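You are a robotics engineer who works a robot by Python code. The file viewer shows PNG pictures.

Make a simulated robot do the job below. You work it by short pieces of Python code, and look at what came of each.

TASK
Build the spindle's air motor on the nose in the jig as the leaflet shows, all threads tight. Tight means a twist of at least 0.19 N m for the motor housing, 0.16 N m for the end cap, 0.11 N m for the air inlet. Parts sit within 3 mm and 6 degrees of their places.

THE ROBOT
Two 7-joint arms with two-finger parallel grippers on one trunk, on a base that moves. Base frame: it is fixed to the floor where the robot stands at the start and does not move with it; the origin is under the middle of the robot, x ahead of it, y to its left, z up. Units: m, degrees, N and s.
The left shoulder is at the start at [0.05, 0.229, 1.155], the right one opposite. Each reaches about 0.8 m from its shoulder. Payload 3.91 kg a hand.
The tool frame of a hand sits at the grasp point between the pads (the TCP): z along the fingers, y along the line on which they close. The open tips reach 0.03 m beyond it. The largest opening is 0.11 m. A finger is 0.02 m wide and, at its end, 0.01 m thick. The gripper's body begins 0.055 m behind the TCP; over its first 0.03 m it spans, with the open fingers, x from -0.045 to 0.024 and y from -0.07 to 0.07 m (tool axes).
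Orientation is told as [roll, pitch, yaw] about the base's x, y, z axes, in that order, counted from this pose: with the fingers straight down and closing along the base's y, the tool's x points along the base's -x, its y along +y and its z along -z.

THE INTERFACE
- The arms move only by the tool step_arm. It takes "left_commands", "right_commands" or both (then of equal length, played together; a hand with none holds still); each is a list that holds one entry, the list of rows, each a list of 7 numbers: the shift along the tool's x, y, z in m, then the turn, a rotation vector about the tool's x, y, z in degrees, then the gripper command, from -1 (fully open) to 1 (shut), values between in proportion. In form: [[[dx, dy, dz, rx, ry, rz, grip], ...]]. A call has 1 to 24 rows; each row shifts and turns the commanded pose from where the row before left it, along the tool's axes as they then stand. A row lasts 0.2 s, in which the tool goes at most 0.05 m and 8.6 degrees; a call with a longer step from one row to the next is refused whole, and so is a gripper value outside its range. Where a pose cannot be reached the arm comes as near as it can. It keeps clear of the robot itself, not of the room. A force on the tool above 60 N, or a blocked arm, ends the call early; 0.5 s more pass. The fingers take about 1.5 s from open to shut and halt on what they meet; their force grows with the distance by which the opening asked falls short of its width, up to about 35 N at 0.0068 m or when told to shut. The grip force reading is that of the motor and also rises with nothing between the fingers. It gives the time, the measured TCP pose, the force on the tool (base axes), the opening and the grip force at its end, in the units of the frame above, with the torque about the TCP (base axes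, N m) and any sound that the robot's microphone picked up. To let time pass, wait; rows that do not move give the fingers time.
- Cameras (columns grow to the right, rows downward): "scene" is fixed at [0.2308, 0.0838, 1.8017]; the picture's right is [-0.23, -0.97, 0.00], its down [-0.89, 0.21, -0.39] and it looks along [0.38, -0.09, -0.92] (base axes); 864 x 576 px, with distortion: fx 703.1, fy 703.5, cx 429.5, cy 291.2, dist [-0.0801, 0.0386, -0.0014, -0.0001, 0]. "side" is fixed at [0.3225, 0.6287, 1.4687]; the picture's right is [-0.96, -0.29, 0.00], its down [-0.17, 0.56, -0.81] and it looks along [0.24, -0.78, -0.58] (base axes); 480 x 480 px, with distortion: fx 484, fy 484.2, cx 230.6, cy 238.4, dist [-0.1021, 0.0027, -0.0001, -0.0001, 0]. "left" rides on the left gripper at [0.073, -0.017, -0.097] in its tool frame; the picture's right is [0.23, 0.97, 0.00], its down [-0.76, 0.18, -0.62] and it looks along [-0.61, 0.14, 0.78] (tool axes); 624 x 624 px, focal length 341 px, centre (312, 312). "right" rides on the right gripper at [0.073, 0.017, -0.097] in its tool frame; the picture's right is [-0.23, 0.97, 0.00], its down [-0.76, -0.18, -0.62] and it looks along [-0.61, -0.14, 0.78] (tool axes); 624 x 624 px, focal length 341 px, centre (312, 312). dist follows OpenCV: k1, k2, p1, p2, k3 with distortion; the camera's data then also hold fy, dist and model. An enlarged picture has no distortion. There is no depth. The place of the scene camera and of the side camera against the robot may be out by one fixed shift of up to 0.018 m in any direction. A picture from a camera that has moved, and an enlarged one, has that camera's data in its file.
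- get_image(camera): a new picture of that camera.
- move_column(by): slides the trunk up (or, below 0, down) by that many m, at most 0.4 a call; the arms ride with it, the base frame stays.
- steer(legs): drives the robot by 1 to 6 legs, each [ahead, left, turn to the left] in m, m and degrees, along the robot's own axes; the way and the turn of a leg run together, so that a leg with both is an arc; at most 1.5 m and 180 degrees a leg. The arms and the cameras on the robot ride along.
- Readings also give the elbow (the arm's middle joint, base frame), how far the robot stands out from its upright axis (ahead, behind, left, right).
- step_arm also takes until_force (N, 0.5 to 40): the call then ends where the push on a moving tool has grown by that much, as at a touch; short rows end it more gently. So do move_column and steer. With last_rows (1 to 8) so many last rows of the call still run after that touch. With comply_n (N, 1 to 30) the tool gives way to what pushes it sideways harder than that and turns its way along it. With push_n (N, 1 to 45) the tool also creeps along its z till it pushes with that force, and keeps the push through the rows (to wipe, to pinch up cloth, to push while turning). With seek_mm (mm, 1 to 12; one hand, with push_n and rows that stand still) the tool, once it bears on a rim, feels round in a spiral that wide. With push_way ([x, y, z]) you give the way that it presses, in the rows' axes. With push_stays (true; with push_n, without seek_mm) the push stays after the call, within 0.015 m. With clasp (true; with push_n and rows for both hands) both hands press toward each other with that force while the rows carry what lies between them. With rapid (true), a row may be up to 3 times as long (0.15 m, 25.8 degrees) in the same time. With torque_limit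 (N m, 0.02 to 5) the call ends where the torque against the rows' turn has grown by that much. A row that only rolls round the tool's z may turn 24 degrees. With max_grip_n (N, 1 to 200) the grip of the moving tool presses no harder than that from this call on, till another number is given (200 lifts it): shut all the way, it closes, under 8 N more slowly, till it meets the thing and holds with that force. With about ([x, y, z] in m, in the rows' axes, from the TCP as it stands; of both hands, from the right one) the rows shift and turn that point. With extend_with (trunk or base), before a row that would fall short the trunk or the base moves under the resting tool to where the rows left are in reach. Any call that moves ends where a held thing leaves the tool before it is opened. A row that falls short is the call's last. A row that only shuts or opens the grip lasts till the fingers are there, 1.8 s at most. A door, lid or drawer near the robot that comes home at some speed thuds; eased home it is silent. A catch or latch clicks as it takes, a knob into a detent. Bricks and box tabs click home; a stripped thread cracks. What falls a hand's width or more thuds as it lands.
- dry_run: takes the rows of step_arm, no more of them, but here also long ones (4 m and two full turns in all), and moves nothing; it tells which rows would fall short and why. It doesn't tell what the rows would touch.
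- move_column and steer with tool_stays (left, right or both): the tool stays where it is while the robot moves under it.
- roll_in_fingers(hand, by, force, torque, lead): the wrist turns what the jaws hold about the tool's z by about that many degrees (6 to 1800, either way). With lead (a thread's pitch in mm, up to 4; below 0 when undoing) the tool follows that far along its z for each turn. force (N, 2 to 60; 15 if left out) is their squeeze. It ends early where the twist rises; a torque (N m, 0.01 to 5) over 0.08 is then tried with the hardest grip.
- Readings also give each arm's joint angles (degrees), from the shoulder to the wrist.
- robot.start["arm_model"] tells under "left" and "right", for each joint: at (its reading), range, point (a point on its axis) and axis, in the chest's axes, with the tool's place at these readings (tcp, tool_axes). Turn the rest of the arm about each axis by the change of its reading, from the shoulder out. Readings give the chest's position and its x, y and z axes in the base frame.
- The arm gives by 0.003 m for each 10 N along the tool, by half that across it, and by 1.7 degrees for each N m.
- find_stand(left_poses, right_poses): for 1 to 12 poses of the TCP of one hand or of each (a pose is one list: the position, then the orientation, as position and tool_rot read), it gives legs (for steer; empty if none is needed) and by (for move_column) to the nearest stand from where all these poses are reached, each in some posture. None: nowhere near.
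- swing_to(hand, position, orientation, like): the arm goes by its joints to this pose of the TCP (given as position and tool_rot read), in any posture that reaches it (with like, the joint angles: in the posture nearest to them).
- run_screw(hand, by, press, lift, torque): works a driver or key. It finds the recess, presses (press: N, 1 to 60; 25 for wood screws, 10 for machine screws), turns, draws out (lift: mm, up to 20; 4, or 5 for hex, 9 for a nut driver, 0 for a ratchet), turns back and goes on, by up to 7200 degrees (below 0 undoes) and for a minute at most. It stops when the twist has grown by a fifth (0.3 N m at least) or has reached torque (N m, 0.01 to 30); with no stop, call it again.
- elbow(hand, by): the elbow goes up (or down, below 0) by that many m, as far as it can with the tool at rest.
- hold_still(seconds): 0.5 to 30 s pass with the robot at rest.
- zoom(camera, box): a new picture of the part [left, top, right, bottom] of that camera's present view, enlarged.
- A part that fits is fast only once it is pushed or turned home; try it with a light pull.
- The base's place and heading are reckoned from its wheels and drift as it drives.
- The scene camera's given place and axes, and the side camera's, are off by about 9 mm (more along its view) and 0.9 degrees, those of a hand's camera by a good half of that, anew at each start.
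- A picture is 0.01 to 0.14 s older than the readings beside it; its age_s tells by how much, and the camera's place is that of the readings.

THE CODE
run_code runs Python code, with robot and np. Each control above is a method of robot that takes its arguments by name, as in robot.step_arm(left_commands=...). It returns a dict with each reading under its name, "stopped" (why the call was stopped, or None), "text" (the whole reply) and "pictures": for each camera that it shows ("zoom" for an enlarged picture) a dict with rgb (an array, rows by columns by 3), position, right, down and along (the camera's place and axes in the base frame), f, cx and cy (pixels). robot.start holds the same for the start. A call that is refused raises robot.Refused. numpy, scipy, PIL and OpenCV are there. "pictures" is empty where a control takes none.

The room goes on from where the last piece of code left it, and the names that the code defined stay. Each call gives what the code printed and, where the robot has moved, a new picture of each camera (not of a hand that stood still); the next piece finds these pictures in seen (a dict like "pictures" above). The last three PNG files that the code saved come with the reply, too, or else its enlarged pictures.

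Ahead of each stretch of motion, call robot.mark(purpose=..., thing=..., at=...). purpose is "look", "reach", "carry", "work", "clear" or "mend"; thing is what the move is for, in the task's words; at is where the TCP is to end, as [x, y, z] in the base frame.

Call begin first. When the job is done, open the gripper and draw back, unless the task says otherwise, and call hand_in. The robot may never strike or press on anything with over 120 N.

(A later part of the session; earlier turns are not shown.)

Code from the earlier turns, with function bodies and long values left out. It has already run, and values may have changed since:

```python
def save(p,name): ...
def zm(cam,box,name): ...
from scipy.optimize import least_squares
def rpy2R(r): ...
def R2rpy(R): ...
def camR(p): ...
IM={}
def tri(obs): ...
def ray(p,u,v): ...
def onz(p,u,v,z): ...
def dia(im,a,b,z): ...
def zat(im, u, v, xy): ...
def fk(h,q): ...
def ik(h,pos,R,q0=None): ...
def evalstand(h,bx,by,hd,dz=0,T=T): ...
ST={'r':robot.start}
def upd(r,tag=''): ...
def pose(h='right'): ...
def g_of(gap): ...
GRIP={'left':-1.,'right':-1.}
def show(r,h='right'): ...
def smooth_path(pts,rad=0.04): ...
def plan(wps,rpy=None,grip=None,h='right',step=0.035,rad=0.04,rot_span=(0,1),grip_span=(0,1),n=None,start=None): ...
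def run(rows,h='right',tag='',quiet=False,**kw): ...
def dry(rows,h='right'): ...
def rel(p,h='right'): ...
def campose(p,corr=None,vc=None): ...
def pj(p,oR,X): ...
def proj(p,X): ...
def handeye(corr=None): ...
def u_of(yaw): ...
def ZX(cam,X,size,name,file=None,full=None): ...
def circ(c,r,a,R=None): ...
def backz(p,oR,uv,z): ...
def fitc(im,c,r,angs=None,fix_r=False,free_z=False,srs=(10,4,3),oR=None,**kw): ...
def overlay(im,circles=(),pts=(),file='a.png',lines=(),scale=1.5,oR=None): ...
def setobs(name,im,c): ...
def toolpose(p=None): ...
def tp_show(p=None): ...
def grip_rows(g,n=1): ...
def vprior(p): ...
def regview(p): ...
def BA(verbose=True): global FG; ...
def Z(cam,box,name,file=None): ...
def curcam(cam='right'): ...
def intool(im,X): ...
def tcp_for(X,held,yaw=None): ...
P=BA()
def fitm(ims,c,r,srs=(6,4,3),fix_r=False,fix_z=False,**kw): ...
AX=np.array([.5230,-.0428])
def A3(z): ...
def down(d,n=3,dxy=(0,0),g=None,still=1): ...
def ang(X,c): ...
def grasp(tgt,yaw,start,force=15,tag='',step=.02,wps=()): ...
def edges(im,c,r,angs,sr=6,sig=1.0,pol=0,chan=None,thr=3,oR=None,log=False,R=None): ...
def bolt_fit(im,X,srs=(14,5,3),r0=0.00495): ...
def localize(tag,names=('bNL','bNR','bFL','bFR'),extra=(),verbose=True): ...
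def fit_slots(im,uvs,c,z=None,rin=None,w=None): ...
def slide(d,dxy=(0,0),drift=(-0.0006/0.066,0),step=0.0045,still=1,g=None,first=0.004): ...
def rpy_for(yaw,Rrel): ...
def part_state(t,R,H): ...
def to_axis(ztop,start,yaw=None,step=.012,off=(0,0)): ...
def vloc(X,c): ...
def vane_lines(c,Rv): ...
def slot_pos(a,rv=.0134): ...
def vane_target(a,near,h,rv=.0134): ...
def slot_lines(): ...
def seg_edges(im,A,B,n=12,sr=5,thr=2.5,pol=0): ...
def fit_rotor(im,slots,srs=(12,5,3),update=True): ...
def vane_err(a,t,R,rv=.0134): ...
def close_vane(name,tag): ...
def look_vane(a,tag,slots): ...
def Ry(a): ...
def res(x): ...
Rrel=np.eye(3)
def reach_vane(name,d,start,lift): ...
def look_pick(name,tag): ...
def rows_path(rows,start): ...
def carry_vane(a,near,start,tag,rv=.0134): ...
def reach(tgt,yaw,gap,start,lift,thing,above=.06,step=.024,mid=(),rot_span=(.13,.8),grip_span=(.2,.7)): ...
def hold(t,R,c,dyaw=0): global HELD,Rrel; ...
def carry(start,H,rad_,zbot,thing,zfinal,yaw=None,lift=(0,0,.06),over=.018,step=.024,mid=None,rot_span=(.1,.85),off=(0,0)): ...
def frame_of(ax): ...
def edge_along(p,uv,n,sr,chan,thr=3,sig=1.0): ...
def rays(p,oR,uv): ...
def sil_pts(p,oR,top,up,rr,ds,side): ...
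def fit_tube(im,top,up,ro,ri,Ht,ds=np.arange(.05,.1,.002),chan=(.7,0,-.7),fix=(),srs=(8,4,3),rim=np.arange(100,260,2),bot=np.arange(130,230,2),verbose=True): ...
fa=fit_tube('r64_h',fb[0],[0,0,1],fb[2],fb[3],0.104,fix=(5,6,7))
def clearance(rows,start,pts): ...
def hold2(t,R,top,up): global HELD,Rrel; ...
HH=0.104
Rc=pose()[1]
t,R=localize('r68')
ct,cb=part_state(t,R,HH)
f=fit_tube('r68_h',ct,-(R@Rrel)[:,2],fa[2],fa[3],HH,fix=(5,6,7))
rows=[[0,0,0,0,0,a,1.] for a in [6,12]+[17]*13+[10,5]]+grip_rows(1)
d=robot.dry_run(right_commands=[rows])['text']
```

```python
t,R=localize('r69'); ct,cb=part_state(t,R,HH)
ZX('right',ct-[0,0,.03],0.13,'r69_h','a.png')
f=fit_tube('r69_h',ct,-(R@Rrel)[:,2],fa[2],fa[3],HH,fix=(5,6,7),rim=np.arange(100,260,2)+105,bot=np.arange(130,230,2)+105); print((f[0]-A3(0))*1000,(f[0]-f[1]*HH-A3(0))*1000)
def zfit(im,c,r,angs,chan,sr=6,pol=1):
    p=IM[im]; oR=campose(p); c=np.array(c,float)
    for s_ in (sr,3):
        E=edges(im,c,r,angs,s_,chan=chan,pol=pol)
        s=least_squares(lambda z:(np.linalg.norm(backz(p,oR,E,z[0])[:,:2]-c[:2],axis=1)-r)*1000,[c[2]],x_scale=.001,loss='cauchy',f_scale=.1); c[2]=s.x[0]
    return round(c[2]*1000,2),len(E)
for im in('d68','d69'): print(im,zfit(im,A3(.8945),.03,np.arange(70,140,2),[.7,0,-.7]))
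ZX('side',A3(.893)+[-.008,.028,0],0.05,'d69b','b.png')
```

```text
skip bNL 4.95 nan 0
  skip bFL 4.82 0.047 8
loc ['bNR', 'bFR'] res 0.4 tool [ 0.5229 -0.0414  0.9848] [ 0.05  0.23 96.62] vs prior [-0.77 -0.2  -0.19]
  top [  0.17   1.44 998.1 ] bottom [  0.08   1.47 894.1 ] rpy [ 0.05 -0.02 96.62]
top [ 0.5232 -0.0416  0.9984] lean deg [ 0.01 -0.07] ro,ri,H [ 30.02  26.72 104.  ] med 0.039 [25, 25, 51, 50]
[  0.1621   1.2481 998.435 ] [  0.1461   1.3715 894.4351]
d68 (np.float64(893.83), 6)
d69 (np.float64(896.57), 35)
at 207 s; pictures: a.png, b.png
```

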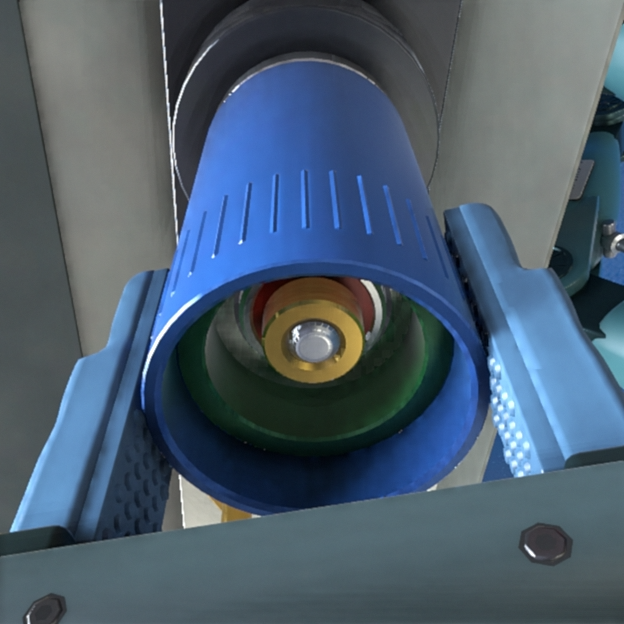

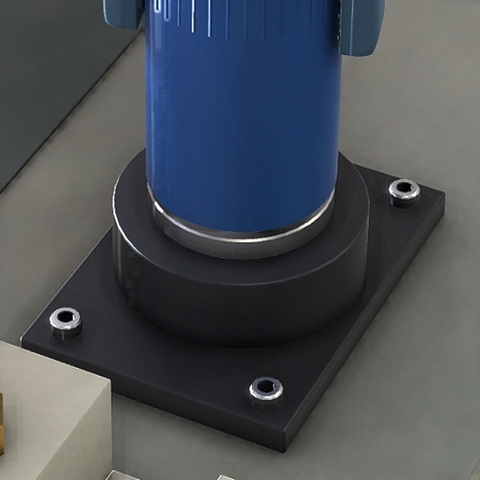

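```python
robot.mark(purpose='work',thing='motor housing',at=(t-[0,0,.002]).tolist())
r=robot.roll_in_fingers(hand='right',by=900,force=15,torque=0.30,lead=1.5); upd(r,'roll housing'); show(r)
GRIP['right']=g_of(r['right_finger_gap'])
ZX('side',A3(.91),0.11,'d70','b.png'); tp_show()
```

```text
t 270.0 pos [0.5231, -0.0433, 0.9826] rot [-0.1, 0.0, -157.6] F [0.4, -0.3, 0.2] T [0.0, -0.01, -0.01] gap 0.0738 gf 0.1 q [54.4, 62.8, -46.4, 134.4, -93.6, 108.6, 49.7] chest [0.1728, 0.1636, 1.1567] stopped the twist at the wrist rose to the torque asked for
   >> stops so far: 1
   >> fingers rolled: 822.0
   >> strokes: 7
   >> stopped: the twist at the wrist rose to the torque asked for
camtool [ 0.5241 -0.0424  0.9823] [  -0.05   -0.01 -157.54]
at 270 s; pictures: scene, right, side, b.png
```

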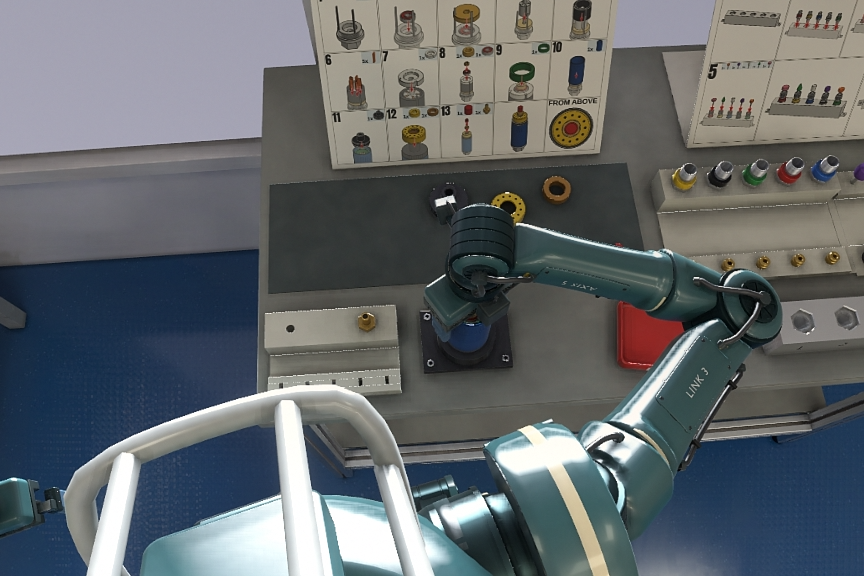

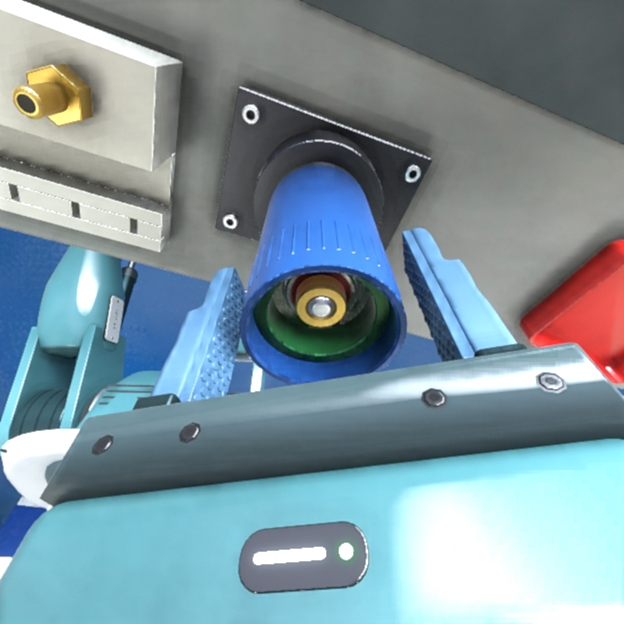

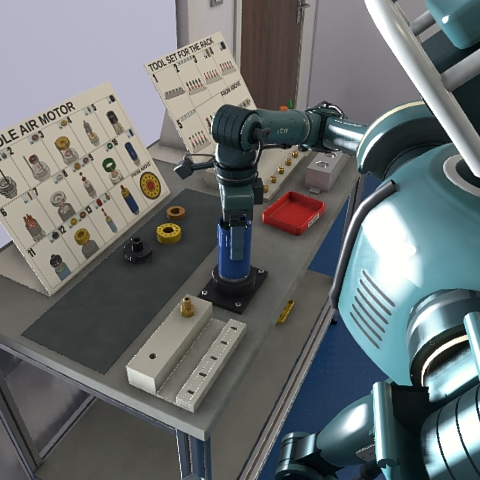

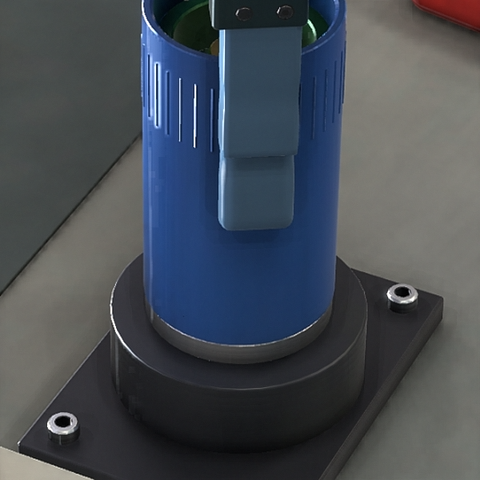

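```python
print('elbow',ST['r']['right_elbow'],ST['r']['chest position'])
t,R=localize('r70')
ZX('right',A3(.97),0.13,'r70_h','a.png')
yy=157.6+9-18
f=fit_tube('r70_h',A3(.996),[0,0,1],fa[2],fa[3],HH,fix=(5,6,7),rim=np.arange(100,260,2)-148,bot=np.arange(130,230,2)-148); print((f[0]-A3(0))*1000,(f[0]-f[1]*HH-A3(0))*1000)
f=fit_tube('r70_h',A3(.996),[0,0,1],fa[2],fa[3],HH,fix=(0,1,3,4),rim=np.arange(100,260,2)-148,bot=np.arange(130,230,2)-148)
ZX('side',P['ecap']-[0,0,.02],0.1,'d70e','b.png'); ZX('scene',P['ecap']-[0,0,.02],0.1,'s70e','c.png')
```

```text
elbow [0.4168, -0.31, 1.0762] [0.1728, 0.1636, 1.1567]
  skip bNR 14901.2 nan 0
loc ['bNL', 'bFL', 'bFR'] res 0.3 tool [ 0.5237 -0.0427  0.9818] [  -0.05   -0.02 -157.51] vs prior [-0.42 -0.25 -0.52]
top [ 0.522  -0.0432  0.9946] lean deg [ 0.01 -0.01] ro,ri,H [ 30.02  26.72 104.  ] med 0.036 [25, 25, 56, 50]
[ -1.0261  -0.3936 994.5961] [ -1.0367  -0.3834 890.5961]
top [ 0.523  -0.0428  0.9954] lean deg [0. 0.] ro,ri,H [ 29.52  26.16 102.62] med 0.055 [25, 25, 55, 50]
at 270 s; pictures: a.png, b.png, c.png
```

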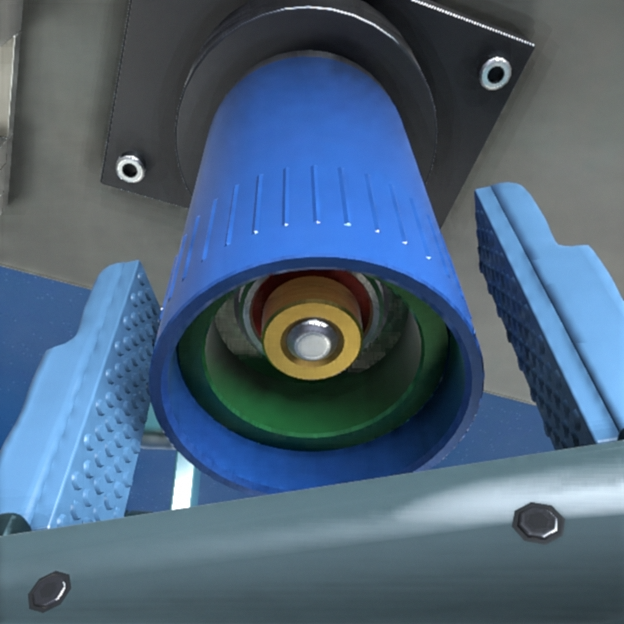

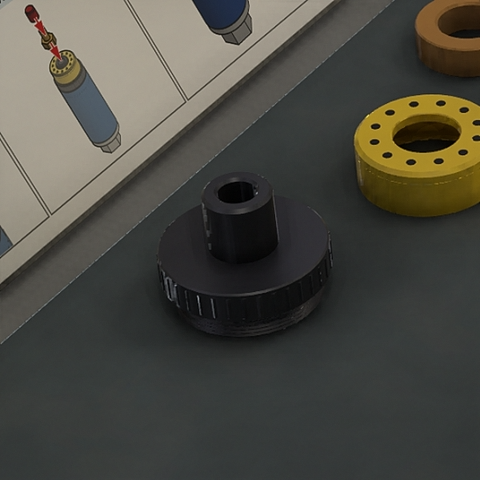

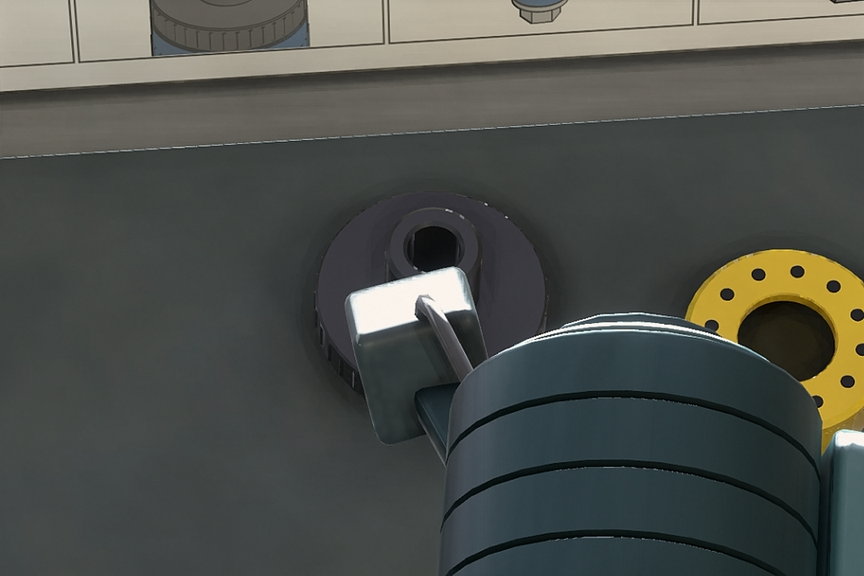

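```python
E=np.array([0.735,-0.070,0.894])
ZX('scene',P['ecap'],0.1,'tmp')
b=fitm({'d70e':None,'s_L':None,'s_R':None,'r19_ecap':None,'r1_R':None},E,0.0112,log=True); print('boss',b)
rm=fitm({'d70e':None,'s70e':np.arange(-90,60,3),'s_R':np.arange(-90,90,3),'r19_ecap':None},[E[0],E[1],.872],0.029,log=True); print('rim',rm)
def bright(im,g=0.55):
    p=dict(IM[im]); p={k:v for k,v in p.items() if not k.startswith('_g')}; p['rgb']=(255*(p['rgb']/255.)**g).astype(np.uint8); IM[im+'B']=p; return im+'B'
cs=[(b[0],b[1]),(rm[0],rm[1]),([*rm[0][:2],.862],rm[1],(255,0,0)),([*rm[0][:2],.85],.026,(255,255,0))]
overlay(bright('d70e'),cs,[],file='a.png',scale=2.2); overlay(bright('r19_ecap'),cs,[],file='b.png',scale=1.5)
```

```text
boss (array([ 0.7355, -0.0696,  0.8936]), np.float64(0.01101), 0.165, 243)
rim (array([ 0.7342, -0.0695,  0.8718]), np.float64(0.02896), 0.17, 197)
at 270 s; pictures: a.png, b.png
```

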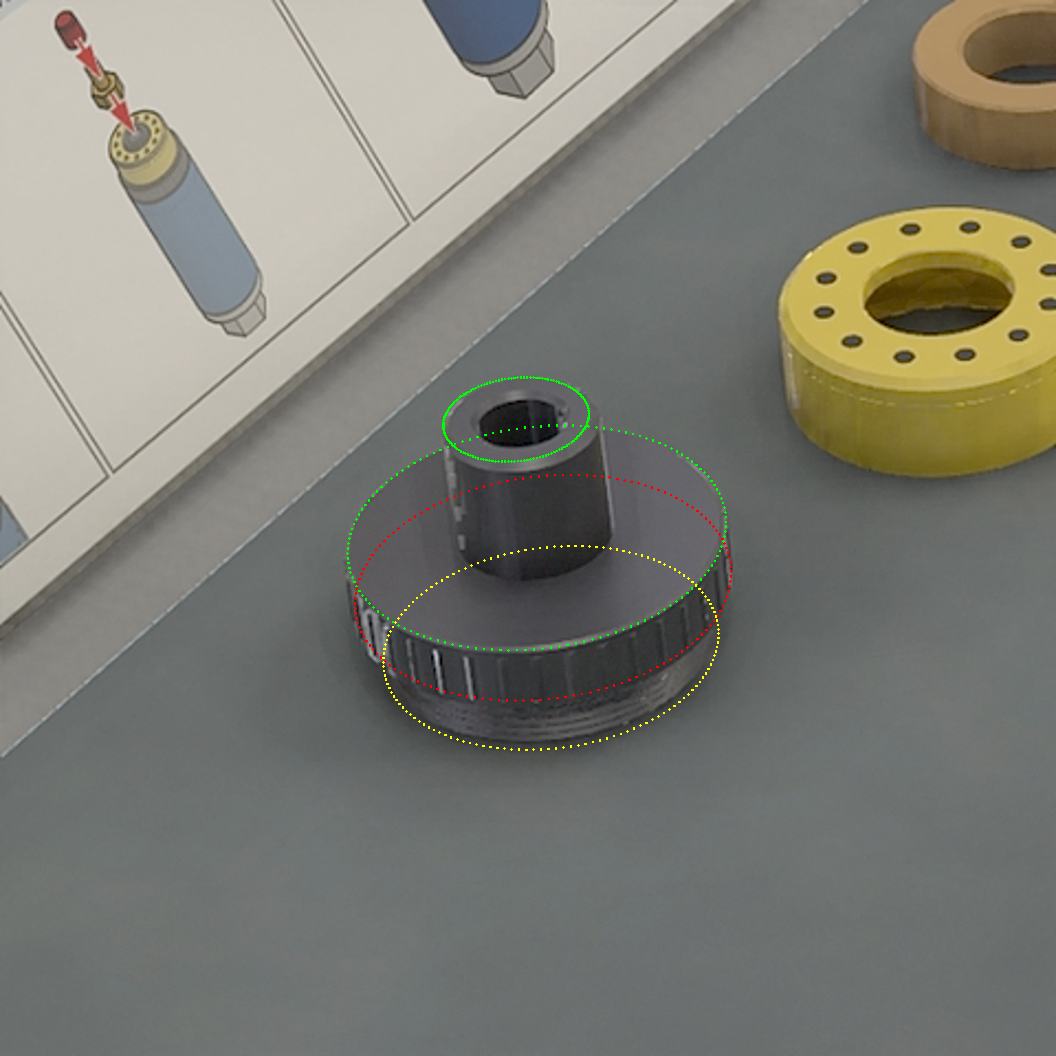

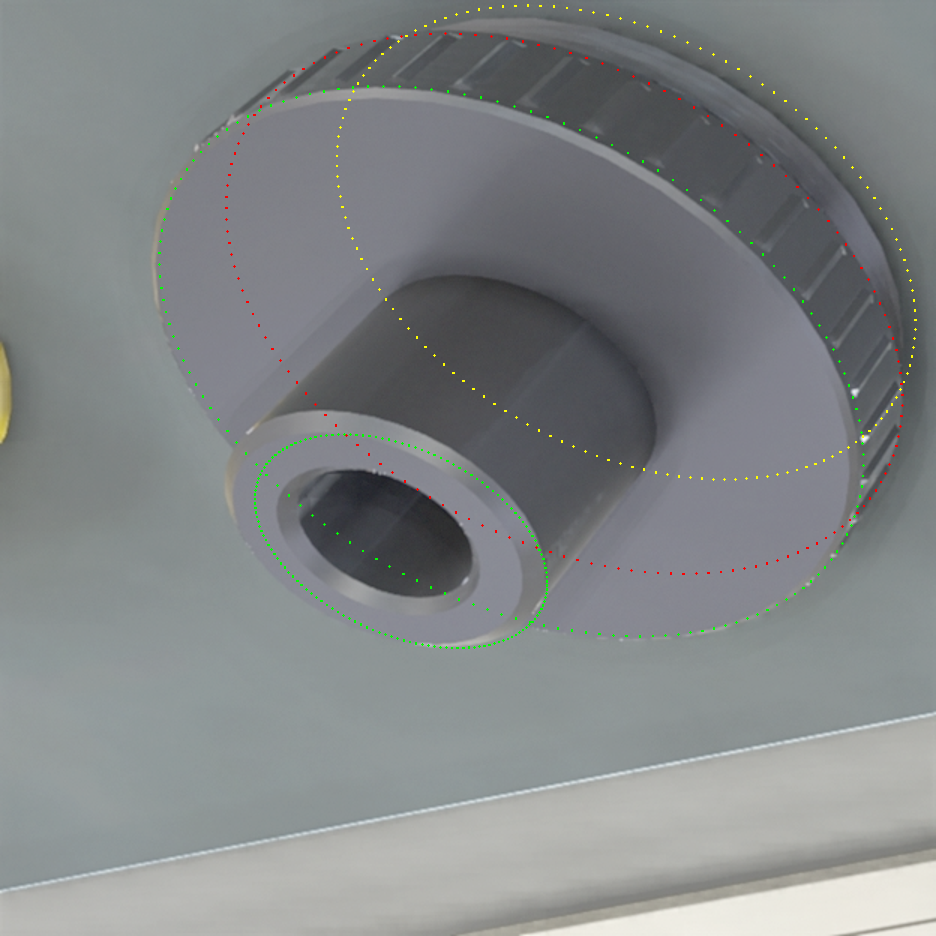

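```python
E=np.array([0.7343,-0.0698,0.892]); P['ecap']=E.copy()
OBST={'stack':(AX,.0298,.9955),'inlet':(P['inlet'][:2],.013,.922)}
tg=np.array([E[0],E[1],0.905])
rows=plan([t+[0,0,.075],[0.63,-0.057,1.05],tg+[0,0,.07],tg],rpy=[0,0,-45],grip=g_of(0.040),start=(t,R),step=.024,rad=.03,grip_span=(.35,.75),rot_span=(.05,.85))
ft=[[sx*.0096,sy*y_,.03] for sx in(-1,1) for sy in(-1,1) for y_ in(.0369,.047)]
print(len(rows),clearance(rows,(t,R),ft))
for p_,R_ in rows_path(rows,(t,R)): print(((p_-A3(0))*1000).round(0),round(R2rpy(R_)[2]),end='; ')
d=robot.dry_run(right_commands=[rows])['text']; print(d)
if 'every row' in d and clearance(rows,(t,R),ft)['stack']>5:
    robot.mark(purpose='reach',thing='end cap',at=tg.tolist())
    r=run(rows,tag='at end cap'); print('elbow',r['right_elbow'])
    ZX('right',E-[0,0,.012],0.09,'r71_e'); overlay(bright('r71_e'),[(E,.0105),([E[0],E[1],.872],.0287),([E[0],E[1],.872],.0117)],[],file='a.png',scale=1.5); tp_show()
    ZX('scene',A3(.98),0.09,'s71','b.png'); ZX('side',A3(.95),0.15,'d71','c.png')
```

```text
24 {'stack': 7.7, 'inlet': 88.9}
[  1.   0. 982.] -158; [  1.   0. 987.] -158; [   1.    0. 1000.] -158; [   1.    0. 1016.] -151; [   1.    0. 1032.] -145; [   7.   -1. 1047.] -139; [  21.   -3. 1055.] -132; [  37.   -5. 1054.] -126; [  54.   -7. 1053.] -120; [  70.   -9. 1052.] -113; [  86.  -11. 1051.] -107; [ 102.  -13. 1047.] -101; [ 117.  -15. 1041.] -94; [ 131.  -17. 1033.] -88; [ 144.  -19. 1023.] -82; [ 157.  -20. 1014.] -75; [ 170.  -22. 1004.] -69; [184. -24. 995.] -63; [196. -25. 985.] -56; [205. -26. 971.] -50; [210. -27. 956.] -45; [211. -27. 939.] -45; [211. -27. 923.] -45; [211. -27. 911.] -45; [211. -27. 905.] -45; every row is in reach
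t 275.2 pos [0.7334, -0.0714, 0.9053] rot [-0.1, 0.2, -45.3] F [0.7, 0.7, 0.1] T [0.04, 0.02, 0.02] gap 0.0394 gf 0.1 q [74.0, 48.0, -77.1, 81.5, -100.4, 89.5, -95.2] chest [0.1724, 0.1634, 1.1593] stopped None
   >> right joints allow a turn about the tool's z of: [270.0, -70.0]
   >> stops so far: 1
elbow [0.4896, -0.2465, 1.1018]
camtool [ 0.7333 -0.0703  0.9053] [ -0.09   0.27 -45.26]
at 275 s; pictures: scene, right, side, a.png, b.png, c.png
```

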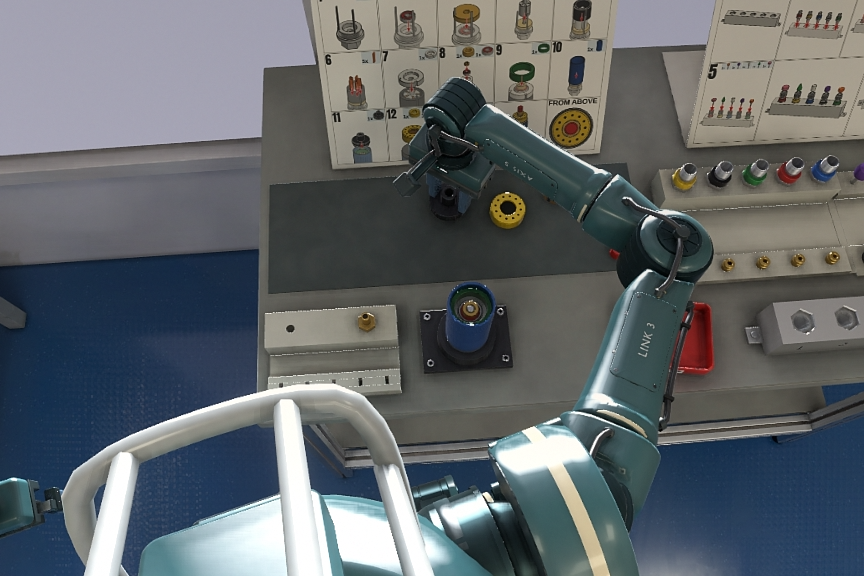

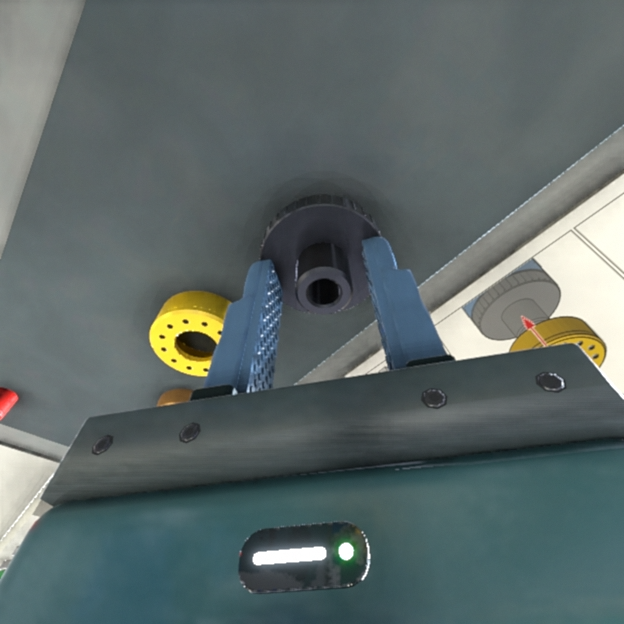

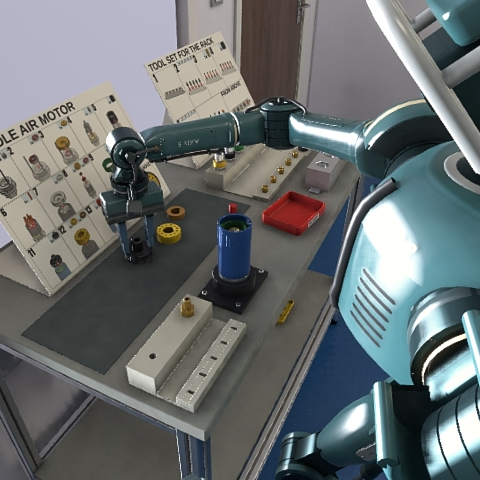

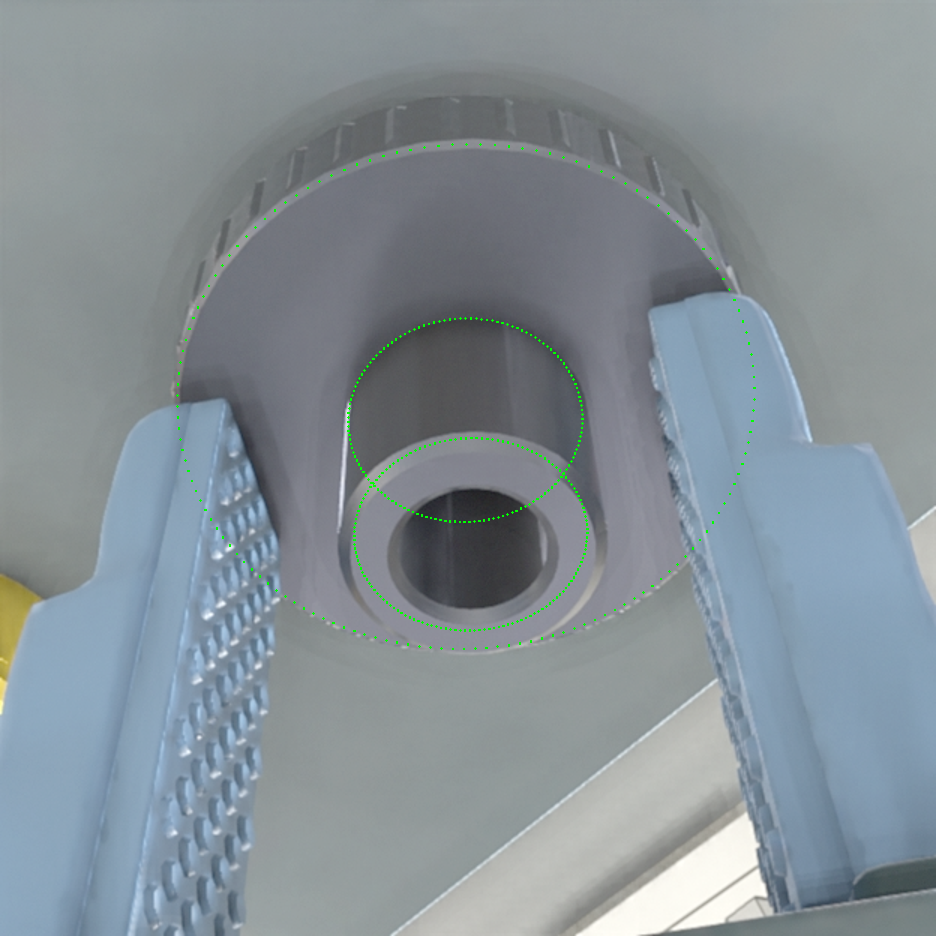

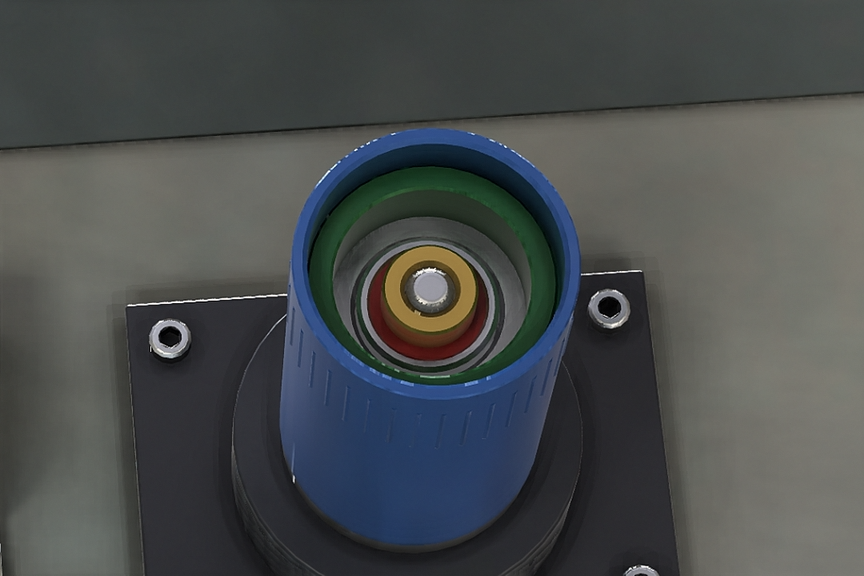

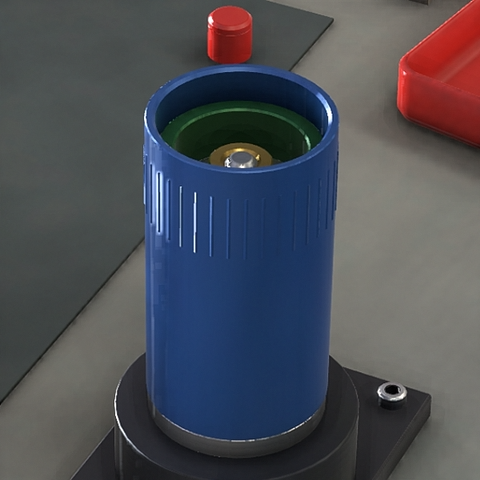

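```python
E=np.array([0.7343,-0.0698,0.894])
m=fitm({'r71_e':None,'r19_ecap':None,'s70e':np.arange(-90,60,3)},E,0.0077,log=True,srs=(5,3,3),pol=1); print('chamfer rim of hole',m)
ZX('right',P['yel'],0.08,'r71_yel')
r=run(grip_rows(1),tag='grip end cap',max_grip_n=20)
ZX('right',E-[0,0,.012],0.085,'r72_e'); t,R=toolpose(); print(t,R2rpy(R))
c1=fitc('r72_e',m[0],m[1],fix_r=True,log=True,pol=1,srs=(12,4,3)); print(c1,intool('r72_e',c1[0]))
c0=fitc('r71_e',[E[0],E[1],.872],.029,angs=np.arange(90,180,2),log=True,pol=-1,fix_r=False); print(c0)
overlay(bright('r72_e'),[(c1[0],c1[1]),([*c1[0][:2],.872],.0287),([*c1[0][:2],.872],.0117)],[],file='a.png',scale=1.5)
```

```text
chamfer rim of hole (array([ 0.734 , -0.0692,  0.8956]), np.float64(0.00757), 0.047, 183)
t 276.5 pos [0.7336, -0.0707, 0.9064] rot [-0.1, 0.2, -45.3] F [-0.4, -0.2, -0.3] T [-0.03, 0.0, 0.0] gap 0.0231 gf 17.6 q [74.1, 48.0, -77.0, 81.6, -100.4, 89.5, -95.2] chest [0.1723, 0.1634, 1.1593] stopped None
   >> right joints allow a turn about the tool's z of: [270.0, -70.0]
   >> stops so far: 1
[ 0.7338 -0.0703  0.9059] [ -0.0311   0.1917 -45.2557]
(array([ 0.7336, -0.0701,  0.8956]), np.float64(0.00757), 0.021, 87) [ 0.19 -0.04 10.23]
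(array([ 0.7344, -0.0698,  0.872 ]), np.float64(0.029207721248678865), 0.025, 43)
at 277 s; pictures: scene, right, side, a.png
```

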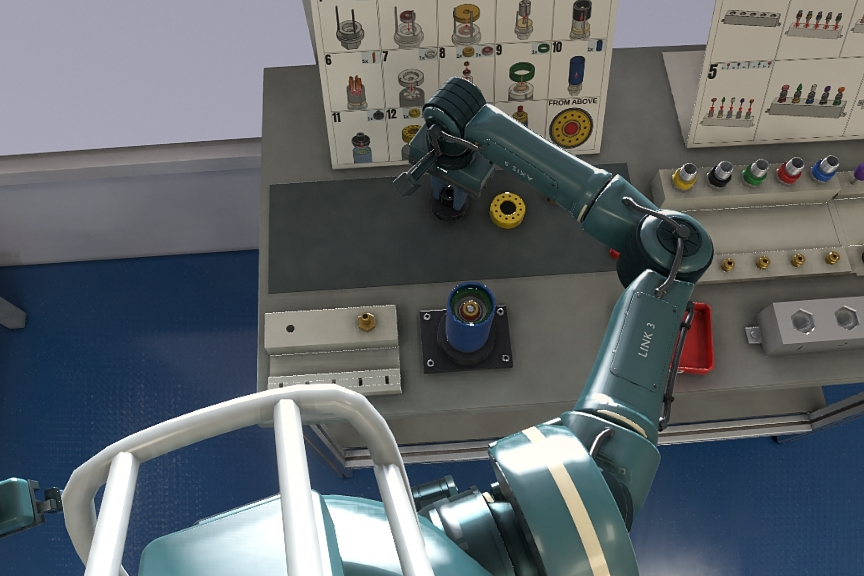

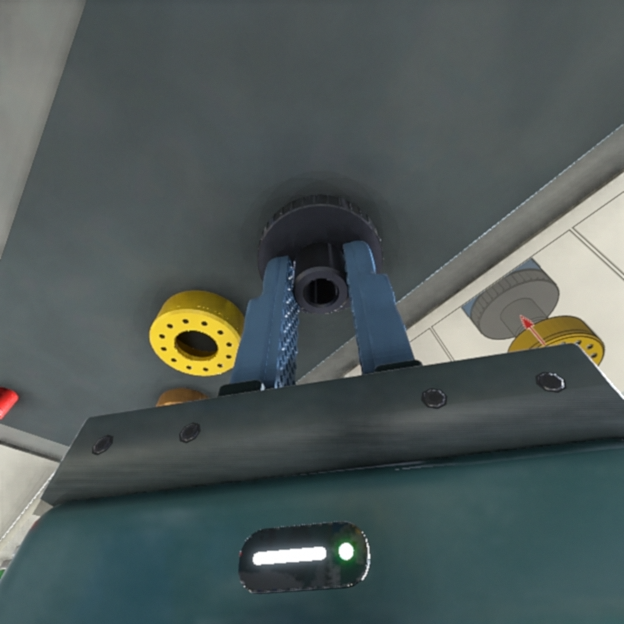

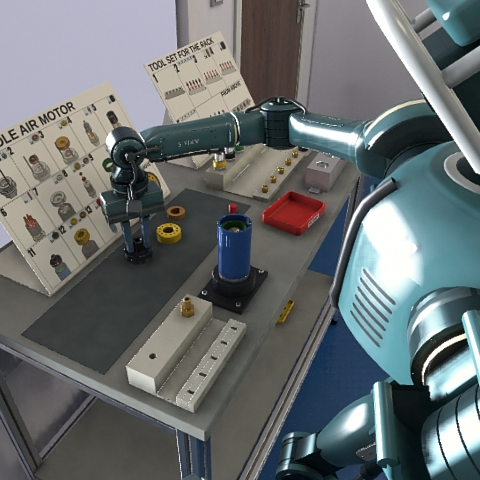

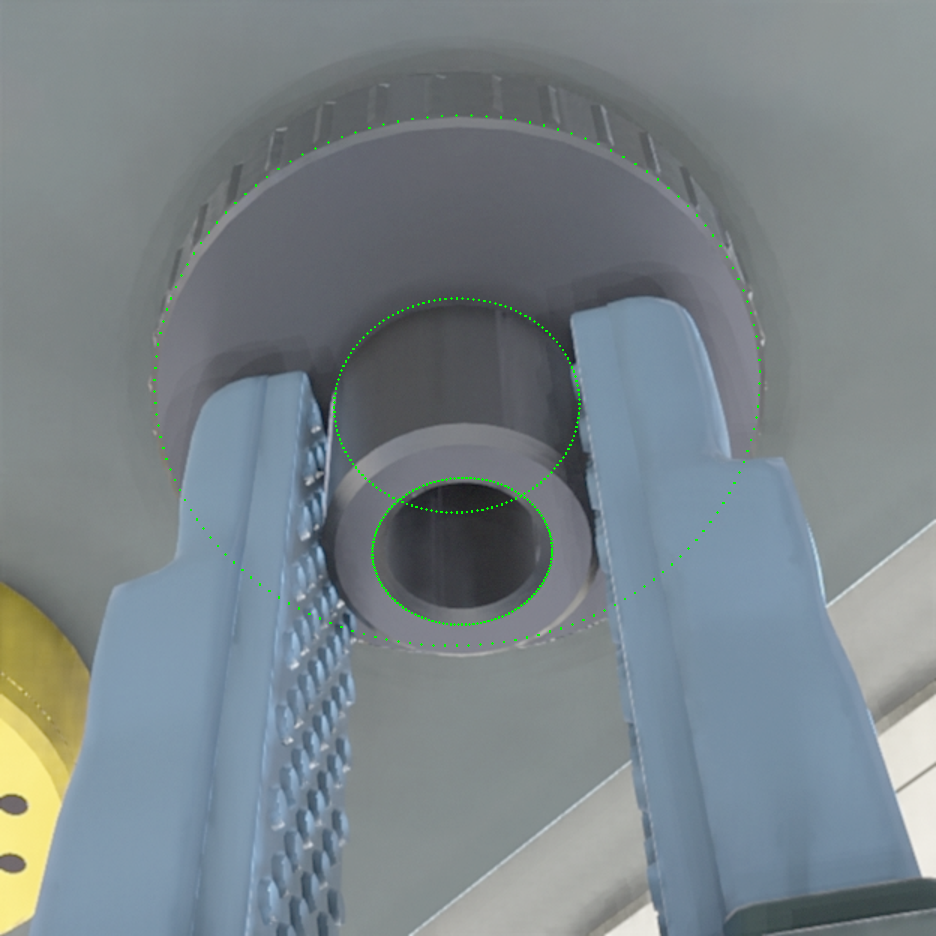

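```python
hold(t,R,[0.7339,-0.0703,0.895]); HE=0.045
r=carry((t,R),HE,0.0295,1.002,'end cap',0.988,yaw=45,lift=(0,0,.09),over=.022,step=.022,rot_span=(.12,.88))
print('elbow',r['right_elbow'])
t,R=localize('r73'); ct,cb=part_state(t,R,HE)
ZX('right',ct-[0,0,.02],0.09,'r73_e'); ZX('side',A3(1.0),0.11,'d73','b.png')
c1=fitc('r73_e',ct+[0,0,.0006],m[1],fix_r=True,log=True,pol=1,srs=(12,4,3)); print(c1,intool('r73_e',c1[0]))
overlay(bright('r73_e'),[(c1[0],c1[1]),(ct-[0,0,.0225],.0290),(A3(.9954),.0295,(255,0,0))],[],file='a.png',scale=1.5)
```

```text
held [-0.1436  0.0745 10.8742]
clear {'stack': 6.4, 'inlet': 123.6}
t 281.0 pos [0.5216, -0.0438, 1.0571] rot [0.0, 0.1, 45.2] F [-1.0, 0.2, -1.6] T [-0.01, -0.01, -0.04] gap 0.0233 gf 20.6 q [89.9, 66.5, -69.2, 131.5, -76.0, 105.5, -151.1] chest [0.1728, 0.1634, 1.1571] stopped None
   >> right joints allow a turn about the tool's z of: [320.0, -20.0]
   >> stops so far: 1
elbow [0.4243, -0.3159, 1.1643]
  skip bFL 4.95 nan 0
loc ['bNL', 'bNR', 'bFR'] res 0.4 tool [ 0.5221 -0.0437  1.0573] [-0.04  0.13 45.27] vs prior [-0.06 -0.23  0.03]
  top [  -0.87   -0.77 1046.42] bottom [  -0.83   -0.74 1001.42] rpy [-0.01 -0.06 45.27]
(array([ 0.5225, -0.0437,  1.047 ]), np.float64(0.00757), 0.078, 60) [-0.27 -0.31 10.27]
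at 281 s; pictures: scene, right, side, b.png, a.png
```

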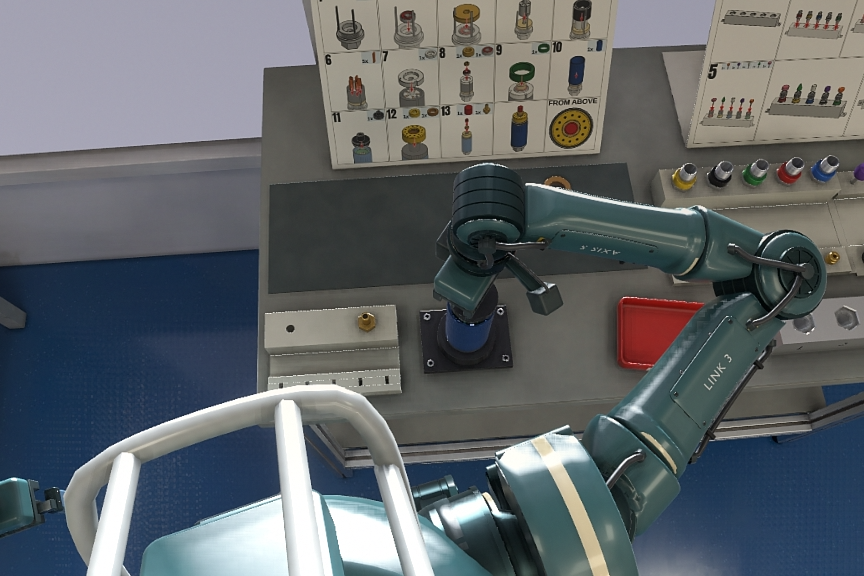

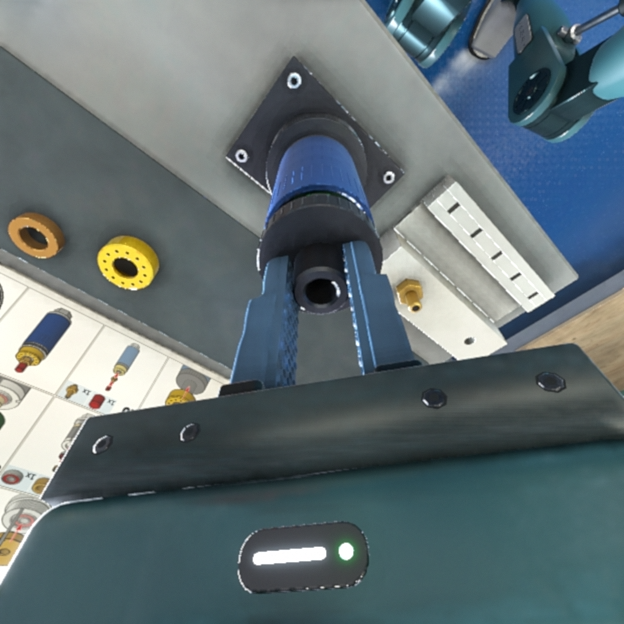

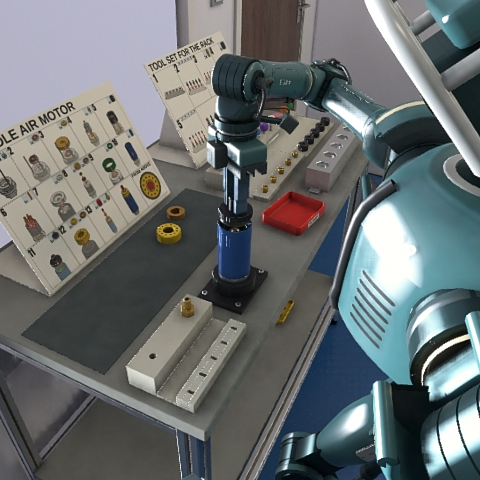

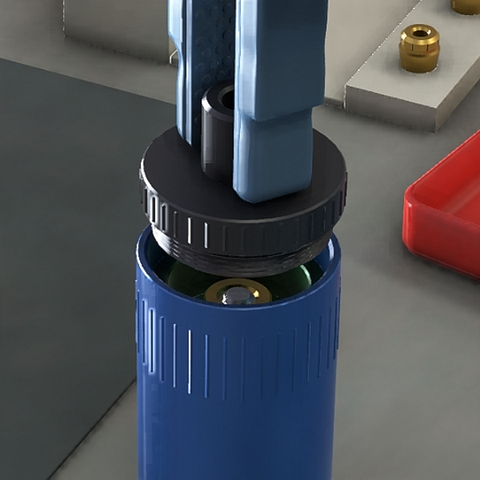

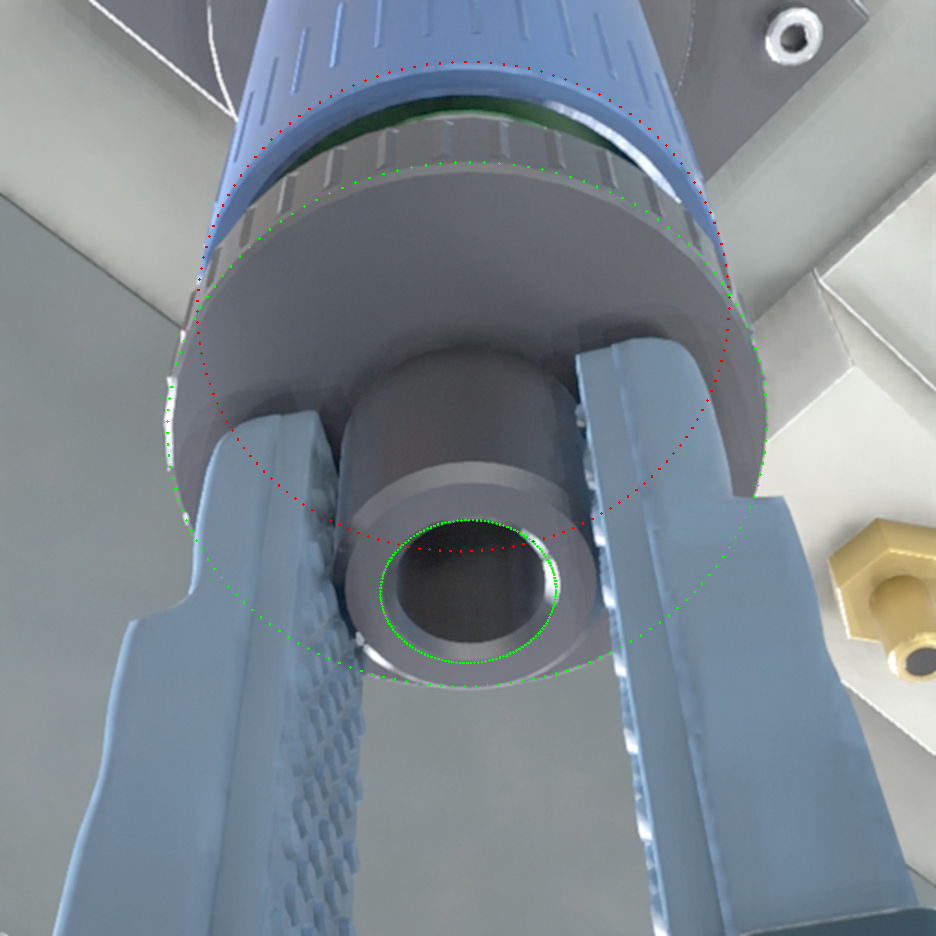

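```python
r=run(slide(0.0155,(0.0005,0.0005),first=0.002,step=.003,still=1),tag='cap down',until_force=4)
t,R=localize('r74'); ct,cb=part_state(t,R,HE)
ZX('right',ct-[0,0,.02],0.09,'r74_e'); ZX('side',A3(1.0),0.11,'d74','b.png')
overlay(bright('r74_e'),[(ct-[0,0,.0225],.0290),(A3(.9954),.0295,(255,0,0))],[],file='a.png',scale=1.5)
```

```text
t 282.8 pos [0.5233, -0.0436, 1.0455] rot [0.0, 0.1, 45.2] F [-0.6, -0.1, -1.8] T [0.0, 0.02, -0.04] gap 0.0233 gf 20.4 q [89.6, 67.0, -71.6, 132.1, -77.8, 103.5, -151.4] chest [0.1719, 0.1633, 1.1576] stopped stopped in row 7 (right hand): the force on the tool changed by as much as was asked; the commanded pose now lies on the row's line, as far along as the tool got
   >> right joints allow a turn about the tool's z of: [320.0, -20.0]
   >> stops so far: 1
   >> stopped in row 7 (right hand): the force on the tool changed by as much as was asked; the commanded pose now lies on the row's line, as far along as the tool got
  skip bFL 4.95 nan 0
loc ['bNL', 'bNR', 'bFR'] res 0.5 tool [ 0.523  -0.0431  1.046 ] [ 0.01  0.09 45.26] vs prior [-0.25  0.66 -0.04]
  top [   0.08   -0.15 1035.14] bottom [  0.12  -0.07 990.14] rpy [ 0.04 -0.11 45.26]
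at 283 s; pictures: scene, right, side, b.png, a.png
```

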